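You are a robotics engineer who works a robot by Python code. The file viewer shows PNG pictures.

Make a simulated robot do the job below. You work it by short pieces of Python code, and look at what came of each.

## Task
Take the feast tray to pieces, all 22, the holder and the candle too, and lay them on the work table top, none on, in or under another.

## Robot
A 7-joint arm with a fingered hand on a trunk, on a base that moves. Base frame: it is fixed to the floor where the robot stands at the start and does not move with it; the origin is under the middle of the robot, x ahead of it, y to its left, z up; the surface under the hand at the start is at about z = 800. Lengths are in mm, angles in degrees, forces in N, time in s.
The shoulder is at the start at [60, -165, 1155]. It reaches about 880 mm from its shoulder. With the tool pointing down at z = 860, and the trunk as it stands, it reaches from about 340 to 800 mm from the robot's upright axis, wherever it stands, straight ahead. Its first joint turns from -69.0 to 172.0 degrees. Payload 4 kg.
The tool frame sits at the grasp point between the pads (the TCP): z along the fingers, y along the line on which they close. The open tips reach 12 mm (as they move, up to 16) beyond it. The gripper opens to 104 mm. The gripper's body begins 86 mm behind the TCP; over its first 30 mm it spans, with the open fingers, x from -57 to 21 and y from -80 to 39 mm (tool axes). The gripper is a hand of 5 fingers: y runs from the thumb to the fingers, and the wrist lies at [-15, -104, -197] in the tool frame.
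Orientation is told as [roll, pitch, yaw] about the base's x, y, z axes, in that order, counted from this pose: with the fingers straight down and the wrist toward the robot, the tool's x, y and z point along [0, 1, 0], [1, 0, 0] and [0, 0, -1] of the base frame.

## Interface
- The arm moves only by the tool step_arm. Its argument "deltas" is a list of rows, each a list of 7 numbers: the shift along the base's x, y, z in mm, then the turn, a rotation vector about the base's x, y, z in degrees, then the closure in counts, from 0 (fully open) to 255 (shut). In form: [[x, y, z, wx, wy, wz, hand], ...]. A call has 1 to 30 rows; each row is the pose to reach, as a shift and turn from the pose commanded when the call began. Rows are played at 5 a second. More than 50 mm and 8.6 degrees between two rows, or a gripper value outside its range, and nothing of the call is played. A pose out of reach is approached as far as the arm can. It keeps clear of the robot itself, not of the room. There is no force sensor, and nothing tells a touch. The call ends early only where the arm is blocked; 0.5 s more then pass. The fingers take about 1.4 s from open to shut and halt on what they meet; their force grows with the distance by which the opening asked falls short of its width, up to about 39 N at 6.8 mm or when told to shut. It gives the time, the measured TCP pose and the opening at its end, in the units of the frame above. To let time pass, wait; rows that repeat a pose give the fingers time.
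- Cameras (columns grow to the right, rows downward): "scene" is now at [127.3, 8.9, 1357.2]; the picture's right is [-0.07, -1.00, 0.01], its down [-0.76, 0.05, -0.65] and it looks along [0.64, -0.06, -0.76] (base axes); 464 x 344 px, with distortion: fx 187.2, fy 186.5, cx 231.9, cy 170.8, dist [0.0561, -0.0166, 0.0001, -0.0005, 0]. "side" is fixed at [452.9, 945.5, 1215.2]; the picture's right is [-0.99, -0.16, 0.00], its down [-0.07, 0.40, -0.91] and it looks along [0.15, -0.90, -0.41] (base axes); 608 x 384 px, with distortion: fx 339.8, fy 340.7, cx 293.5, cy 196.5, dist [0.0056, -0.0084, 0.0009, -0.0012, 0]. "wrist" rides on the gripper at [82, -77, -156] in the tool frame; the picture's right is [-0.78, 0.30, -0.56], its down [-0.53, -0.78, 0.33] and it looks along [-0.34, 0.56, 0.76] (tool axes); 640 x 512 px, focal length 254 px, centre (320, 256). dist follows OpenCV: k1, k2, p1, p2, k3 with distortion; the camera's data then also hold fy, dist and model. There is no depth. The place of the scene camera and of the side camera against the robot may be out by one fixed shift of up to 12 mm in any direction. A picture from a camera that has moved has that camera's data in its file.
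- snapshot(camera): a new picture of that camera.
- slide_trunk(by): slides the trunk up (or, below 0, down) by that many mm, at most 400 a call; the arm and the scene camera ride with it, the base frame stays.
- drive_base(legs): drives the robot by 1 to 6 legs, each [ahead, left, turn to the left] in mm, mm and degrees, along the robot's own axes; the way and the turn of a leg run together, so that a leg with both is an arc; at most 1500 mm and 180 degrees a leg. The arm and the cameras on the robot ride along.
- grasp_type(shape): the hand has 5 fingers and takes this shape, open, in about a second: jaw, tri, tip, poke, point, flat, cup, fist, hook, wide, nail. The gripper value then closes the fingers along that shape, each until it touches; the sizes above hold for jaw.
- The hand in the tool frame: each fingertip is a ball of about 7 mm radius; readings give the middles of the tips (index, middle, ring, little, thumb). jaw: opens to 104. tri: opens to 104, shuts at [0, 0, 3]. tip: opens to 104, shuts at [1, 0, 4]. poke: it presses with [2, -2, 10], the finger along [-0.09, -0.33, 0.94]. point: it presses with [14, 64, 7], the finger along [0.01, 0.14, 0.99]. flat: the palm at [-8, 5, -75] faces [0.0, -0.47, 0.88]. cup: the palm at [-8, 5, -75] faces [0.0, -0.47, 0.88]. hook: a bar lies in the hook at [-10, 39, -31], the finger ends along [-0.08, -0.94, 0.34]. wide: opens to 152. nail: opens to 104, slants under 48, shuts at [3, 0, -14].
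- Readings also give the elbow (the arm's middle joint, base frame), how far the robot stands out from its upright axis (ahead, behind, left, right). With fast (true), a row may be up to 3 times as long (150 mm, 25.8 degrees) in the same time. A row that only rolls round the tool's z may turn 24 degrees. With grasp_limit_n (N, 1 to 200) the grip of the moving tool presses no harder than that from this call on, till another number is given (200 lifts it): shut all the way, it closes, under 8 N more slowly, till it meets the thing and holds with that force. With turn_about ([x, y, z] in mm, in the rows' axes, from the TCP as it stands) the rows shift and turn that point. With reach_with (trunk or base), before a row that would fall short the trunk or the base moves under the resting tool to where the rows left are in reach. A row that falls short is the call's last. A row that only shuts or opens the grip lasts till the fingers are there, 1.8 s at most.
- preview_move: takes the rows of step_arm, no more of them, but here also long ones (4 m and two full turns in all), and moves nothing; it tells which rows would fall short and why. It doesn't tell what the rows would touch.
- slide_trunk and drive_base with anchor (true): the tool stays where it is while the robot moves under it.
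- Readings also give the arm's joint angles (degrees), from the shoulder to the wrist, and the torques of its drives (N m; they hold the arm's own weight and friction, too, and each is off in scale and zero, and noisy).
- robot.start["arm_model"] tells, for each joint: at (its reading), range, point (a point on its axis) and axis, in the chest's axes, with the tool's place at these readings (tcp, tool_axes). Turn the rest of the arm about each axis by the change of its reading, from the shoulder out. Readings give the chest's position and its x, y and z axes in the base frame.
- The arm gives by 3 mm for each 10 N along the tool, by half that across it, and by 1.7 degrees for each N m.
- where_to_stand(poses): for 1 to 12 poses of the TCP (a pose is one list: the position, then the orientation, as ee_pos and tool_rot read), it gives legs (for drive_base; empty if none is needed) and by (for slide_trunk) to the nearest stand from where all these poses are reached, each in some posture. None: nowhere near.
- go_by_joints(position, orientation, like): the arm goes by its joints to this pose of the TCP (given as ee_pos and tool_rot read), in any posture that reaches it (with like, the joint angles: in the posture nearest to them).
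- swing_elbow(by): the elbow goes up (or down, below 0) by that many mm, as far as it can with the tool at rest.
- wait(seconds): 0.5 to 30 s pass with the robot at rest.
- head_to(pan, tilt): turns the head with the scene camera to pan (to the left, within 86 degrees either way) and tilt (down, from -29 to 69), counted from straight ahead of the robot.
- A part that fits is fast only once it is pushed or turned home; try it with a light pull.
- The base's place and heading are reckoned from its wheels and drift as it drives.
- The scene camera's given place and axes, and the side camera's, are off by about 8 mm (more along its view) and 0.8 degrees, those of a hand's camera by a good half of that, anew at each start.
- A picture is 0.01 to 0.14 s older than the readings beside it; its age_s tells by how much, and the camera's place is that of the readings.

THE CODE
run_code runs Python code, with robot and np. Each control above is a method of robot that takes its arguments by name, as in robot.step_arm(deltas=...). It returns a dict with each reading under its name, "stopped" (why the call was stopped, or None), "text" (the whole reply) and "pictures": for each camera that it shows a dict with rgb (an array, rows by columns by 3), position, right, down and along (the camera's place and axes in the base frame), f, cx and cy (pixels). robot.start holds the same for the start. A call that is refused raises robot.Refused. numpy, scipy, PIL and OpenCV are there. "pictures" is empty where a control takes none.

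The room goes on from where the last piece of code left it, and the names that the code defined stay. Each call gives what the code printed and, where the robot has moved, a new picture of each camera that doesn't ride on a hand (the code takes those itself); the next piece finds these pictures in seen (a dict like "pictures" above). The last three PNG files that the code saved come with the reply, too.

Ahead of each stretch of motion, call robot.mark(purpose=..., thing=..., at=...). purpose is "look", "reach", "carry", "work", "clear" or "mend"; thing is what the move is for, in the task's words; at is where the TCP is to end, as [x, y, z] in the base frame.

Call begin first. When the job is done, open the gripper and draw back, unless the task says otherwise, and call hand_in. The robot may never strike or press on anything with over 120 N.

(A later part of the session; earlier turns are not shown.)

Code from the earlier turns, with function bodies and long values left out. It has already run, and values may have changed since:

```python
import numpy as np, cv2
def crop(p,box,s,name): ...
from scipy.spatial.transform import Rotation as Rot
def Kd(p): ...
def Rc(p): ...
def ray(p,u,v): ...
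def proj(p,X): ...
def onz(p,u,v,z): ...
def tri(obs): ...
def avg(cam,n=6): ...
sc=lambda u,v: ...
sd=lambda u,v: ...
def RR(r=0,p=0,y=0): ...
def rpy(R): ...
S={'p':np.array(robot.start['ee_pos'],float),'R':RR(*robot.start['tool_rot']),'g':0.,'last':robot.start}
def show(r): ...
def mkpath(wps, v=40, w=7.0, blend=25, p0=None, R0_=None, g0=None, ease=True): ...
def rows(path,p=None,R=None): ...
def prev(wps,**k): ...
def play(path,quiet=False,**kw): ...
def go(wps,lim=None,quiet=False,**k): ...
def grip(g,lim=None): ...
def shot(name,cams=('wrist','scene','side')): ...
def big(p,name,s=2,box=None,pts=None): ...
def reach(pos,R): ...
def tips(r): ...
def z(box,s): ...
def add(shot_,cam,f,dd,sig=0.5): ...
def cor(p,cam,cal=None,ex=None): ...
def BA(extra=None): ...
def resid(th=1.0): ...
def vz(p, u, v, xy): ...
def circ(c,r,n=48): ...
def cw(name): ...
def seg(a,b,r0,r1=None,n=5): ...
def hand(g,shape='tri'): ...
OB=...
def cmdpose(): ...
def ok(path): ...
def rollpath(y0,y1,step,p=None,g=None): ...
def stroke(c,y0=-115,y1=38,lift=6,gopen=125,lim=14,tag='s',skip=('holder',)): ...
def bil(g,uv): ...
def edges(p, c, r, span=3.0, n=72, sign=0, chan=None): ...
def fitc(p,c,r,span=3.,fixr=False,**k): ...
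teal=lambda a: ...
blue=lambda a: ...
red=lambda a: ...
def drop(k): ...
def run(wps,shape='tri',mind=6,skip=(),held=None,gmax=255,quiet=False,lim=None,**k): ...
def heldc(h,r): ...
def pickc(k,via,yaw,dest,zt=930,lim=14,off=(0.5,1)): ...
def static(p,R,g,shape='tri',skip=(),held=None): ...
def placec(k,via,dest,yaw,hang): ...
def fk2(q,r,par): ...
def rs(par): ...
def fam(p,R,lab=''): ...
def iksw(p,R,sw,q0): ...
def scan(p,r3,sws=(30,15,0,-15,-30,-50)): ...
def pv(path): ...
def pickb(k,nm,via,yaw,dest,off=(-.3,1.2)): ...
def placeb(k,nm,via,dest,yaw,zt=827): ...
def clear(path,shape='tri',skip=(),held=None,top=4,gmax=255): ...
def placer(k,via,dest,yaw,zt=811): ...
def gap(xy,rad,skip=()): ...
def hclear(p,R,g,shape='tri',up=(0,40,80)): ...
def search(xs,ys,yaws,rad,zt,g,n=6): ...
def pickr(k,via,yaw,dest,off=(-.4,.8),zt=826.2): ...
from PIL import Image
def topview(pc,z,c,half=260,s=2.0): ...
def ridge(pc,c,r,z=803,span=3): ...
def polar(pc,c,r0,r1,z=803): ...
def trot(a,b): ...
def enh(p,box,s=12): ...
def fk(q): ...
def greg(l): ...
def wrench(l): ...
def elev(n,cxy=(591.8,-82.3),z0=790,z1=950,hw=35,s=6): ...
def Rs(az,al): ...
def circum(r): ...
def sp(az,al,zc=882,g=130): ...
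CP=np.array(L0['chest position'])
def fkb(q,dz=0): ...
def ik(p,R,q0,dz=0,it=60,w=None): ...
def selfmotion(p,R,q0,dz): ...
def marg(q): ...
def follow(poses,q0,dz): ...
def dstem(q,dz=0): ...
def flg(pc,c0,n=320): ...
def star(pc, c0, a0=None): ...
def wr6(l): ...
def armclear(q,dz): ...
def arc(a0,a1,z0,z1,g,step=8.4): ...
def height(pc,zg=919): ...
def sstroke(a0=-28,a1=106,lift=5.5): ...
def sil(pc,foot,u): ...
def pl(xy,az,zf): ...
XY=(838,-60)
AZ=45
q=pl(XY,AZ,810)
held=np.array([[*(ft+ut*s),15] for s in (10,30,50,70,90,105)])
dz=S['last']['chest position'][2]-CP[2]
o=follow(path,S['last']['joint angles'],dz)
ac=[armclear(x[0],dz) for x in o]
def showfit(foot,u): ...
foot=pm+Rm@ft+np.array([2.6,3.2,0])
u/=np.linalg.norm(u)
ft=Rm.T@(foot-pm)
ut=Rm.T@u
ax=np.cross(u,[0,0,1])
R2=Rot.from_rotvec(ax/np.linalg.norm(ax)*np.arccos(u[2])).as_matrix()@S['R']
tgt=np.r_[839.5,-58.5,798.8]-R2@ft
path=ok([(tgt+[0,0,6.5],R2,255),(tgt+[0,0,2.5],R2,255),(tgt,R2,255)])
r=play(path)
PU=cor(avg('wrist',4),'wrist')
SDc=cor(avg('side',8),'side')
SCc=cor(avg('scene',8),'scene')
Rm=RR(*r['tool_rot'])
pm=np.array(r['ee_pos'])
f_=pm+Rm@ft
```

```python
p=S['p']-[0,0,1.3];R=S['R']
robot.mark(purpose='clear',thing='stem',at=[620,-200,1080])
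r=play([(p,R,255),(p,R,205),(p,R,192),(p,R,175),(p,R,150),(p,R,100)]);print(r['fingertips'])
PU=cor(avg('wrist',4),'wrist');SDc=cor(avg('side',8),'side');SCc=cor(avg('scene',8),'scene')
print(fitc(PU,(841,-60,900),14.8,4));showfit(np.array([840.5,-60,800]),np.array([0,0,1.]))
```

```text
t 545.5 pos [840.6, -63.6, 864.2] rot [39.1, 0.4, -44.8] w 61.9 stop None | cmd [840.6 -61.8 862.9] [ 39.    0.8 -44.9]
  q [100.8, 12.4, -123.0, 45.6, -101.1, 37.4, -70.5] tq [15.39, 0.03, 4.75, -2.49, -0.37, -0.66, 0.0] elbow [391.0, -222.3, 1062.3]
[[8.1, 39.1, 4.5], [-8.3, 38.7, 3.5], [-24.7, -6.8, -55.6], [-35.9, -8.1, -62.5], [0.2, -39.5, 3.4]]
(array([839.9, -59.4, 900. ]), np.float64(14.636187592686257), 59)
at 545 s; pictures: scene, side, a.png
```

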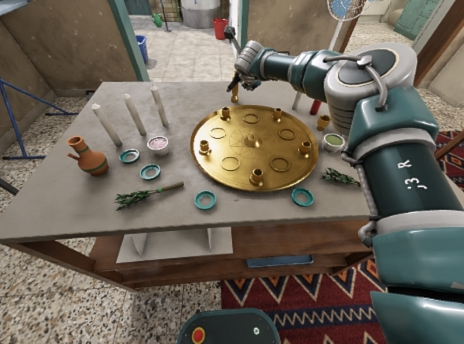

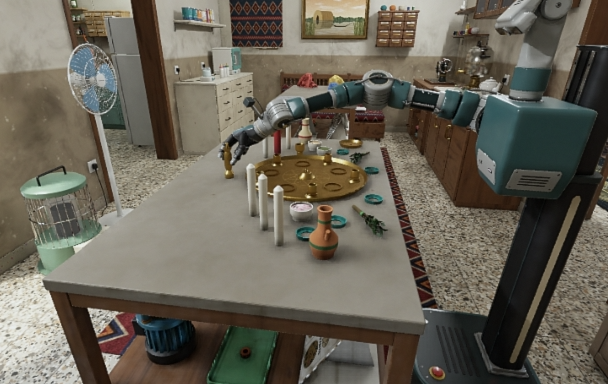

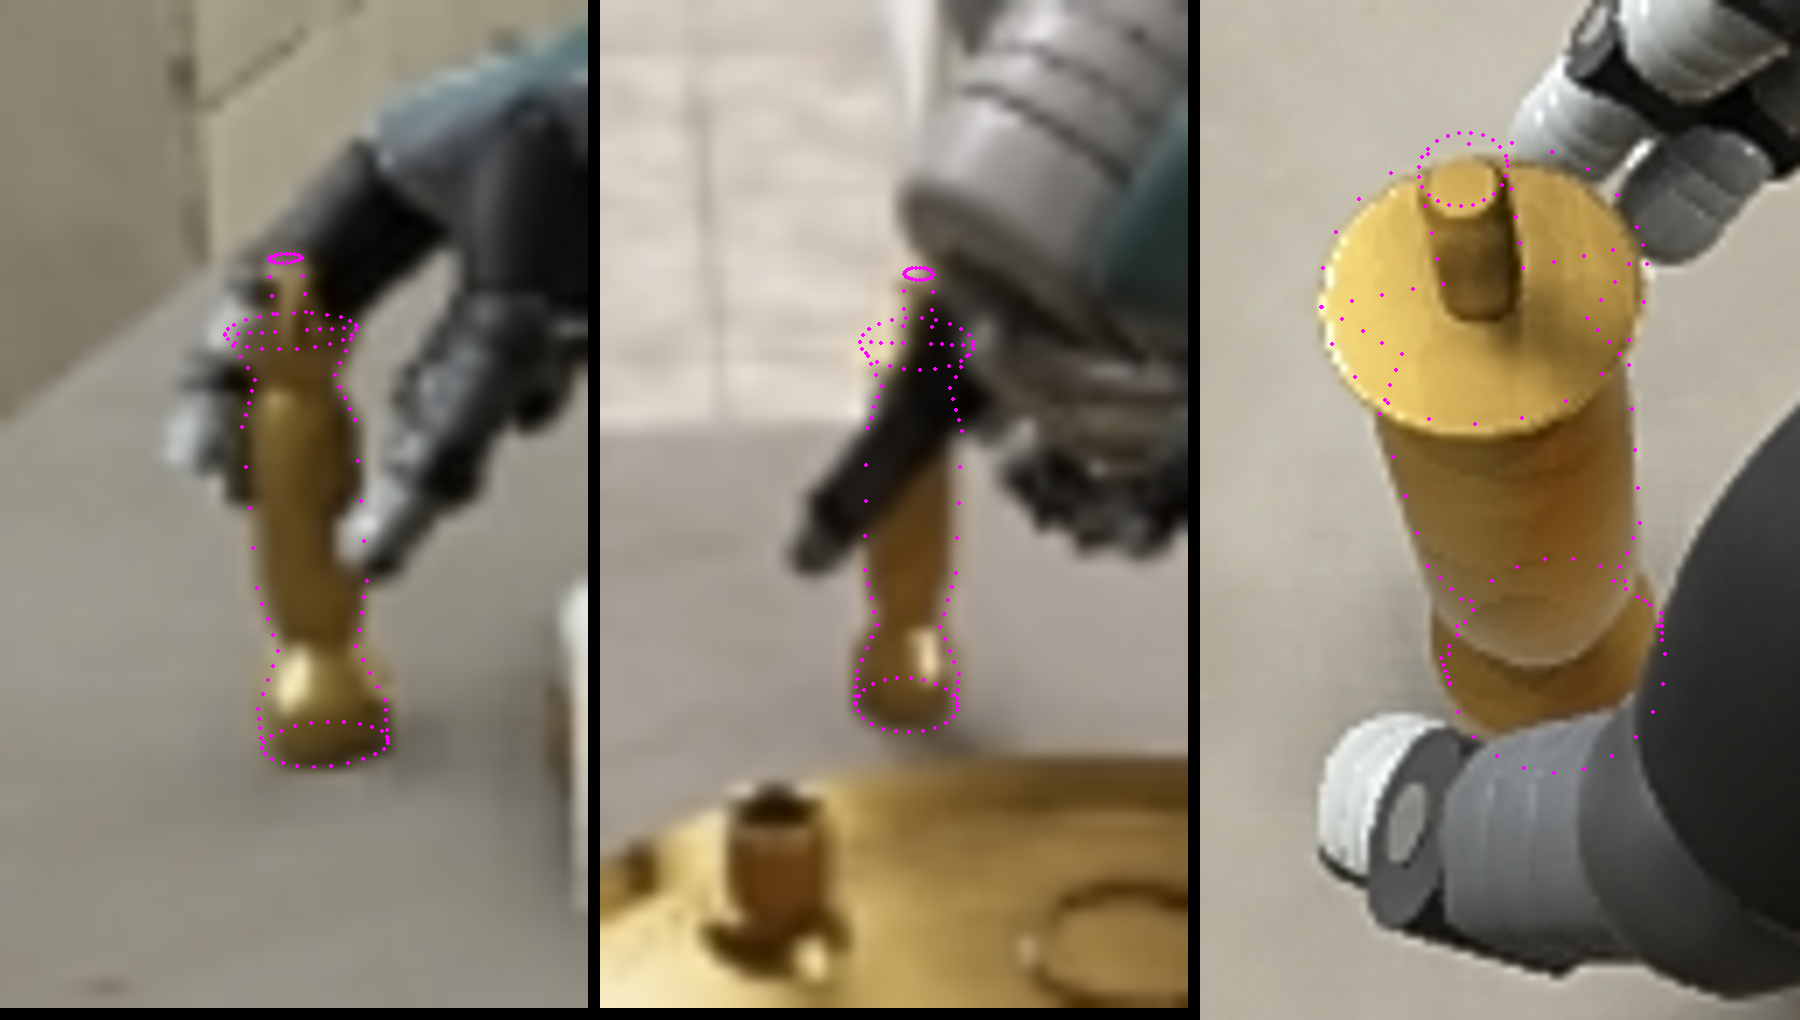

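```python
OB['stem']=(840,-59.5,800,900,15);OB['stud']=(840,-59.5,900,917,4)
end=np.array([500,-200,1030.])
robot.mark(purpose='clear',thing='stem',at=list(end))
p=S['p'];R=S['R']
path=mkpath([(p-R[:,2]*60,None,80,22),(p-R[:,2]*110,None,40),(end,Rs(65,65),0)],v=44)
o=follow(path,S['last']['joint angles'],dz);ac=[armclear(x[0],dz)[0] for x in o];print(min(ac))
assert clear(ok(path))>8 and min(ac)>25
r=play(path);shot('end')
big(avg('scene',8),'a.png',3.5);big(avg('side',8),'b.png',6,(190,100,430,280));big(avg('wrist',4),'c.png',2.2)
```

```text
142
clear [('stem', (13.7, 0, [0.0, -39.0, 3.0])), ('stud', (33.4, 1, [0.0, -41.0, 3.0])), ('table', (48.1, 0, [-9.0, 39.0, 4.0])), ('tray', (61.1, 0, [0.0, -39.0, 3.0]))]
   rim 49.1
t 549.3 pos [500.2, -201.7, 1029.1] rot [24.8, -0.1, -24.9] w 100.6 stop None | cmd [ 500. -200. 1030.] [ 25.   0. -25.]
  q [146.4, 67.3, -121.3, 117.5, -91.9, 68.4, -96.6] tq [7.48, -8.23, 7.9, -1.93, -0.39, -0.71, 0.0] elbow [151.4, -472.4, 1128.6]
at 549 s; pictures: scene, side, a.png, b.png, c.png
```

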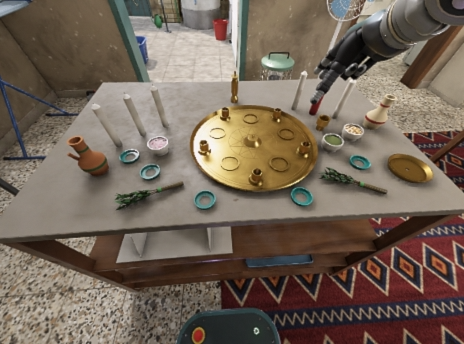

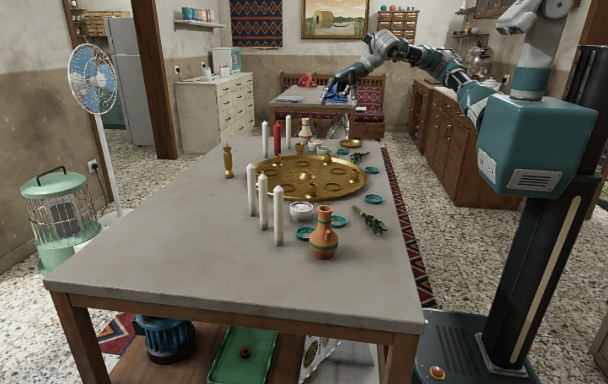

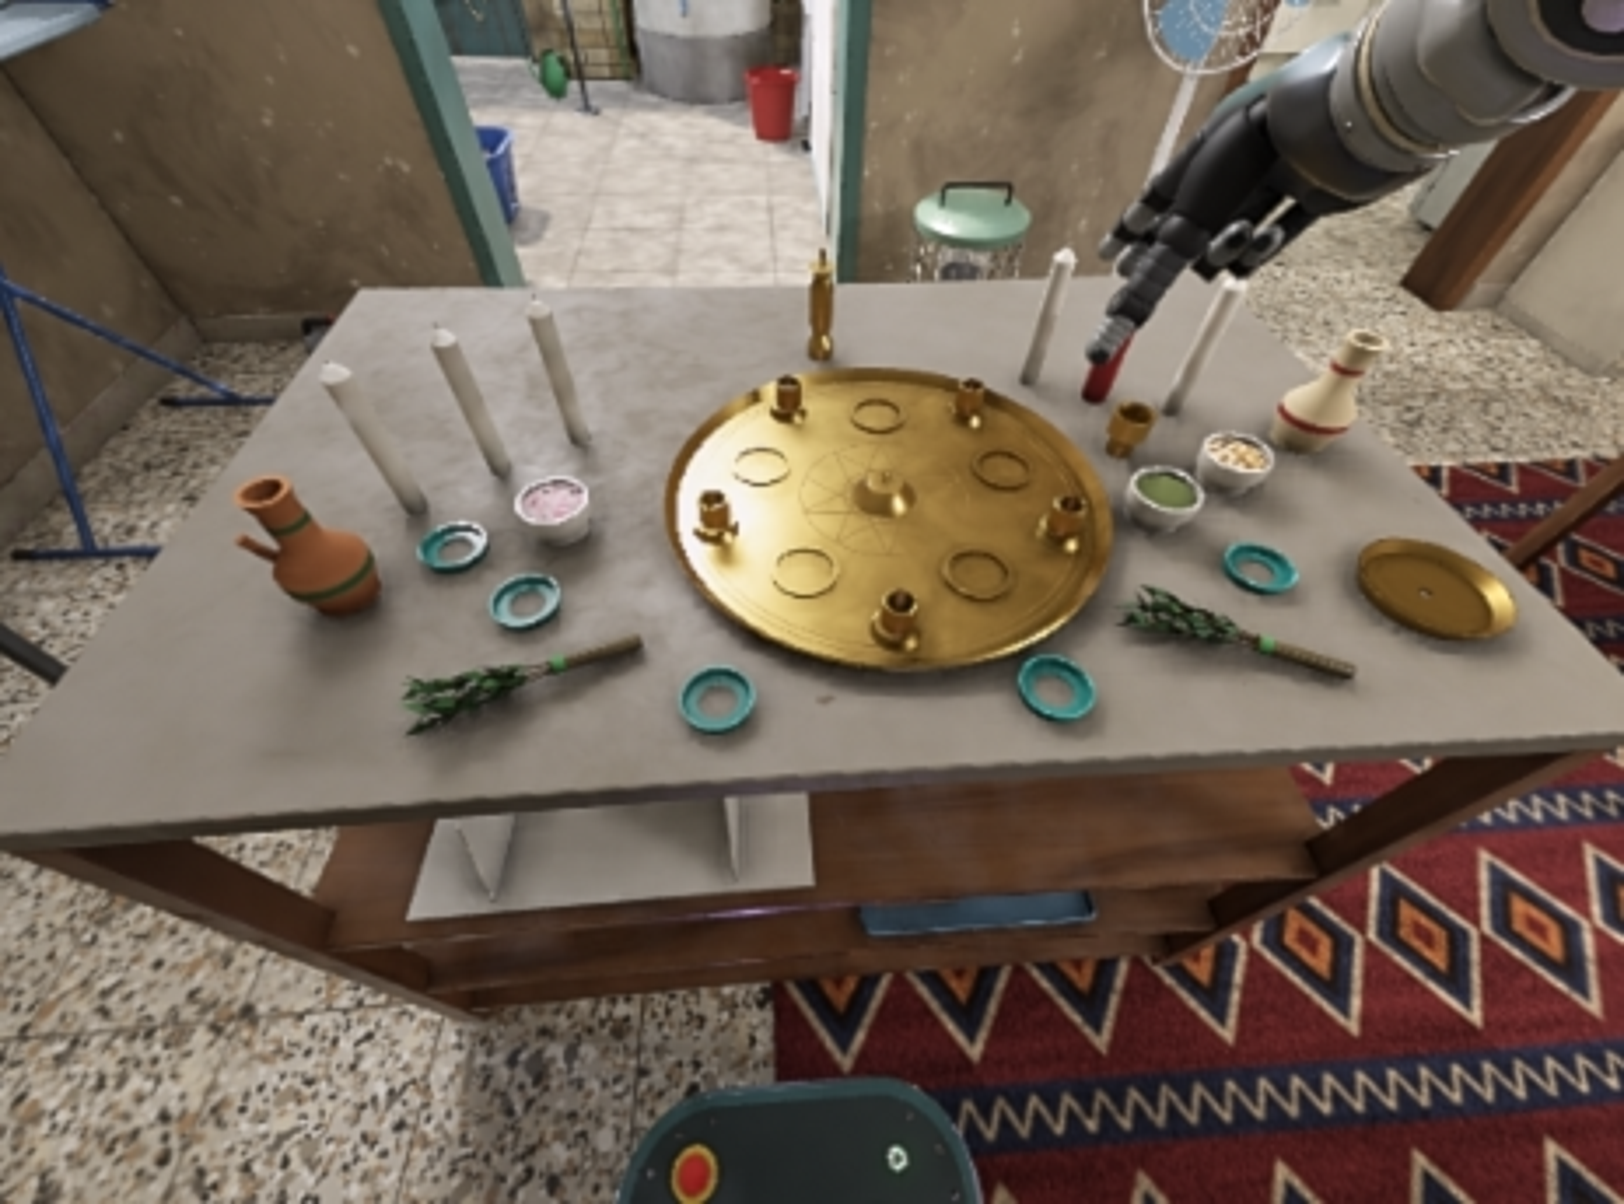

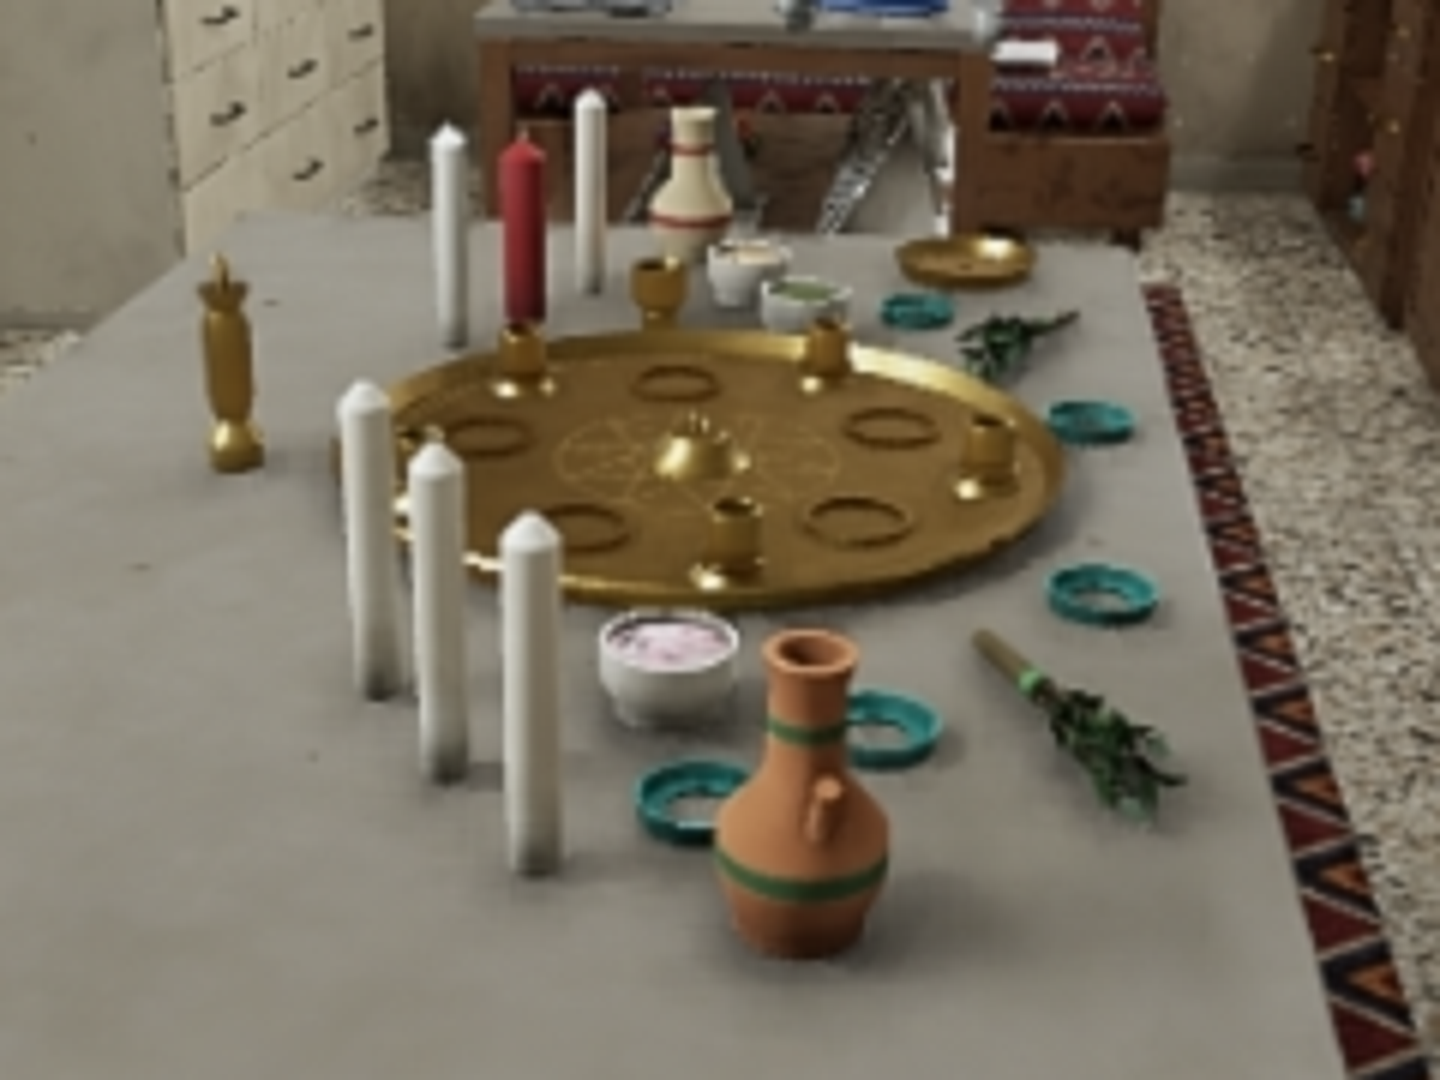

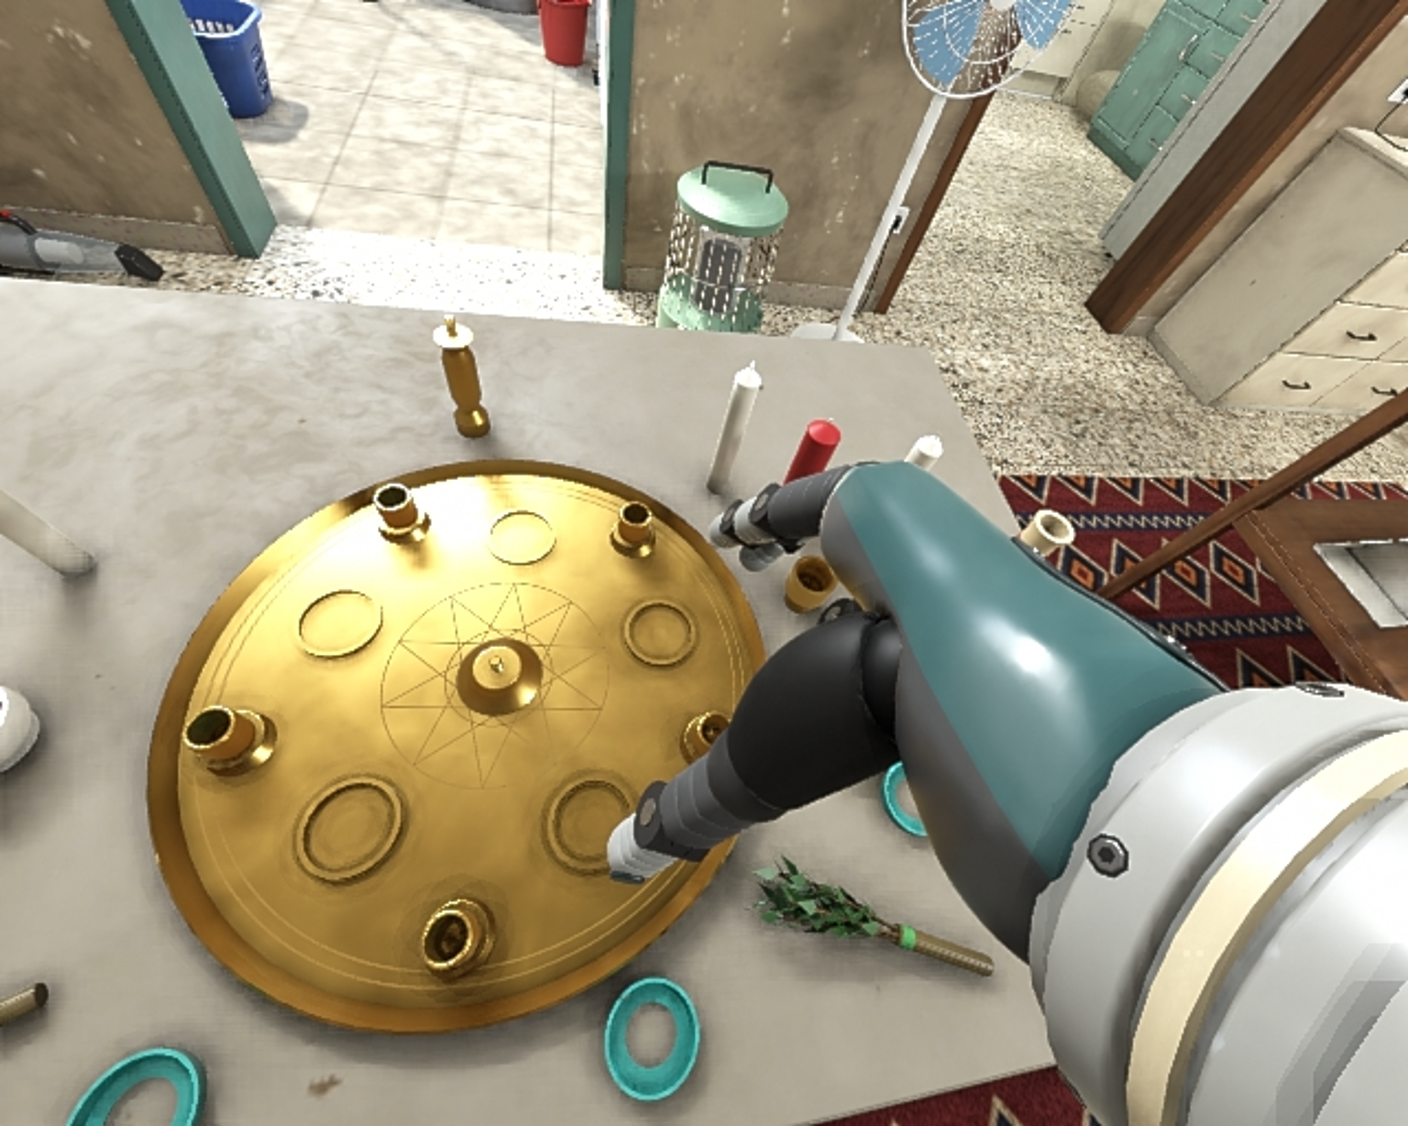

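```python
PE=cor(avg('wrist',8),'wrist');big(PE,'a.png',14,(195,275,260,340))
s=star(PE,(588.4,-102))[0];print(s)
rr=fitc(PE,(373,-199,809),26.3,5,sign=-1,chan=teal);print(rr,'gap tray-ring',np.hypot(*(rr[0][:2]-s[:2]))-200-26.4)
print('gap tray-bowl',np.hypot(552-s[0],-340-s[1])-229.5)
big(avg('scene',8),'b.png',9,(280,90,440,220))
```

```text
[ 588.2 -102.3   -4.2  802.9]
(array([ 371.5, -197.8,  809. ]), np.float64(26.21021028051743), 66) gap tray-ring 10.435051832233803
gap tray-bowl 10.98024367918461
at 549 s; pictures: a.png, b.png
```

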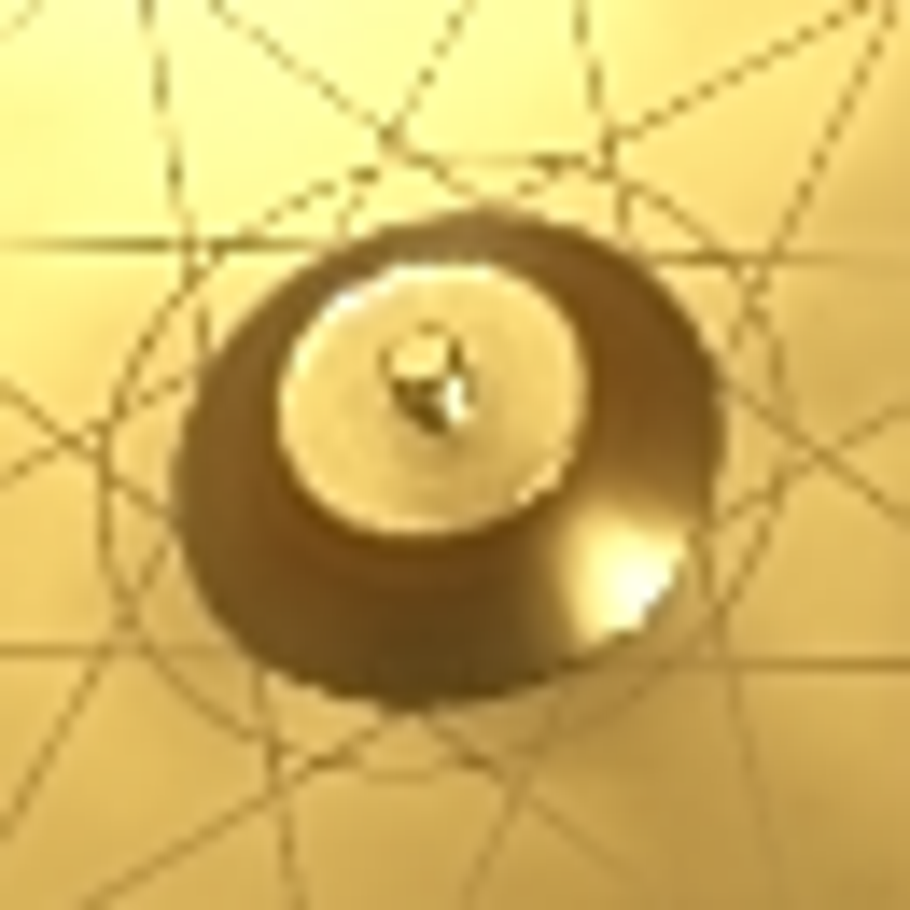

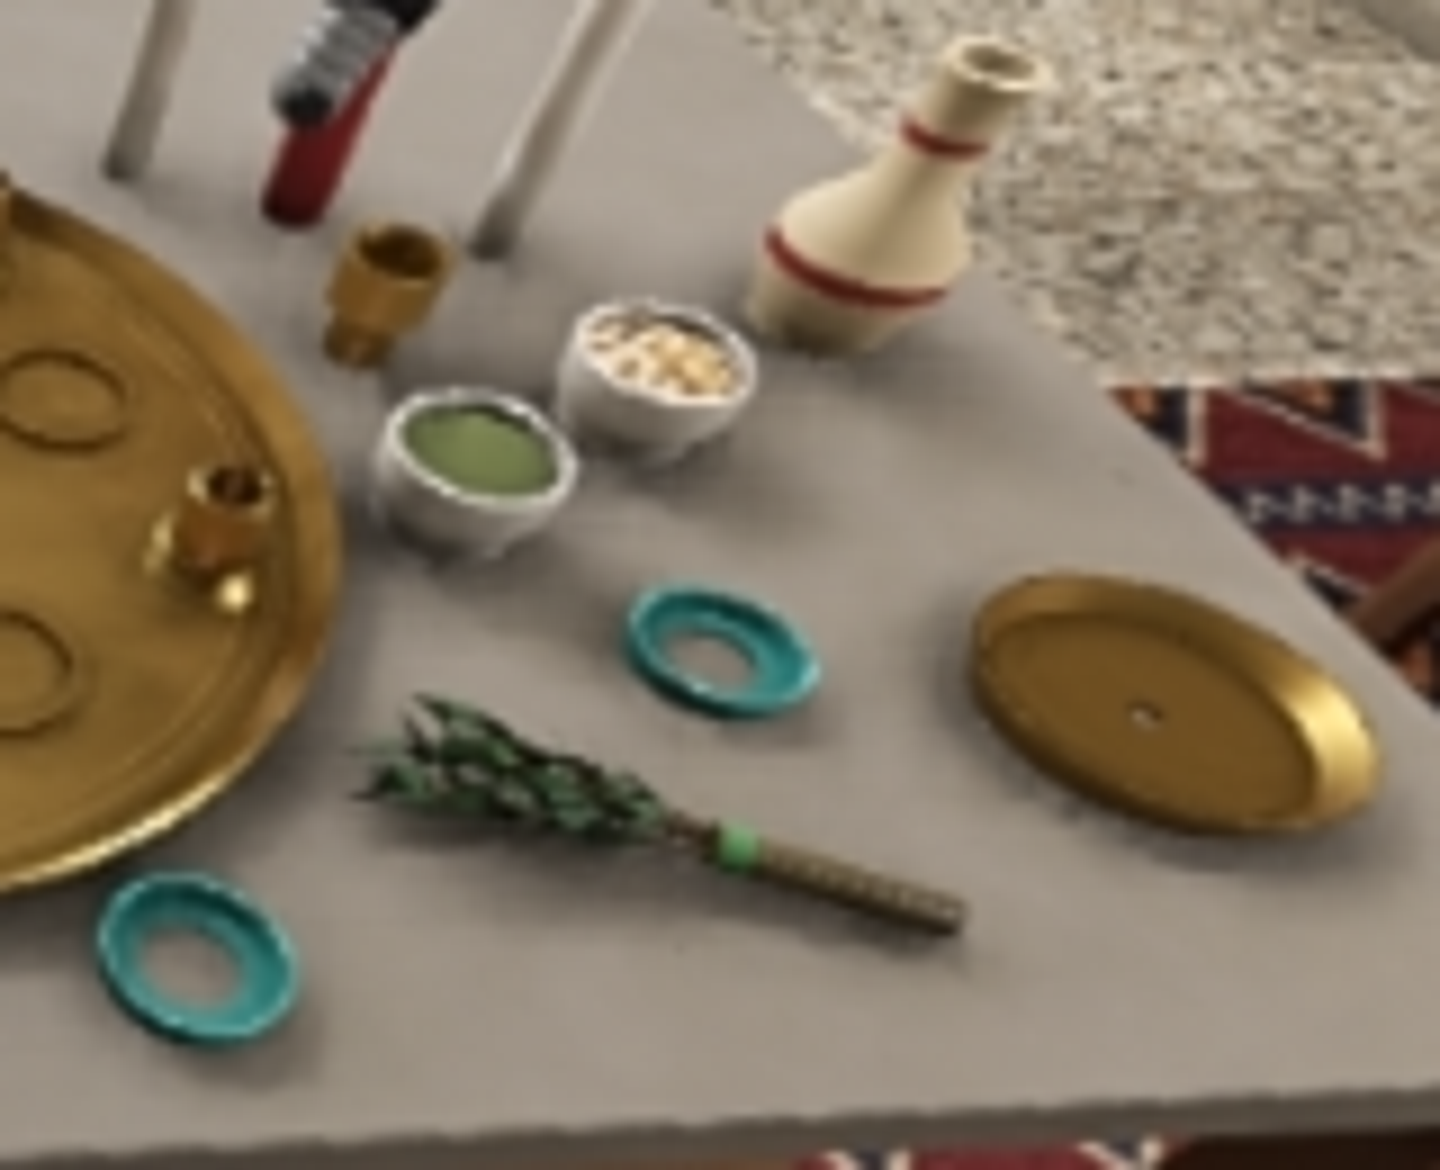

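Request:
hand_in()

```text
Handed in.
```

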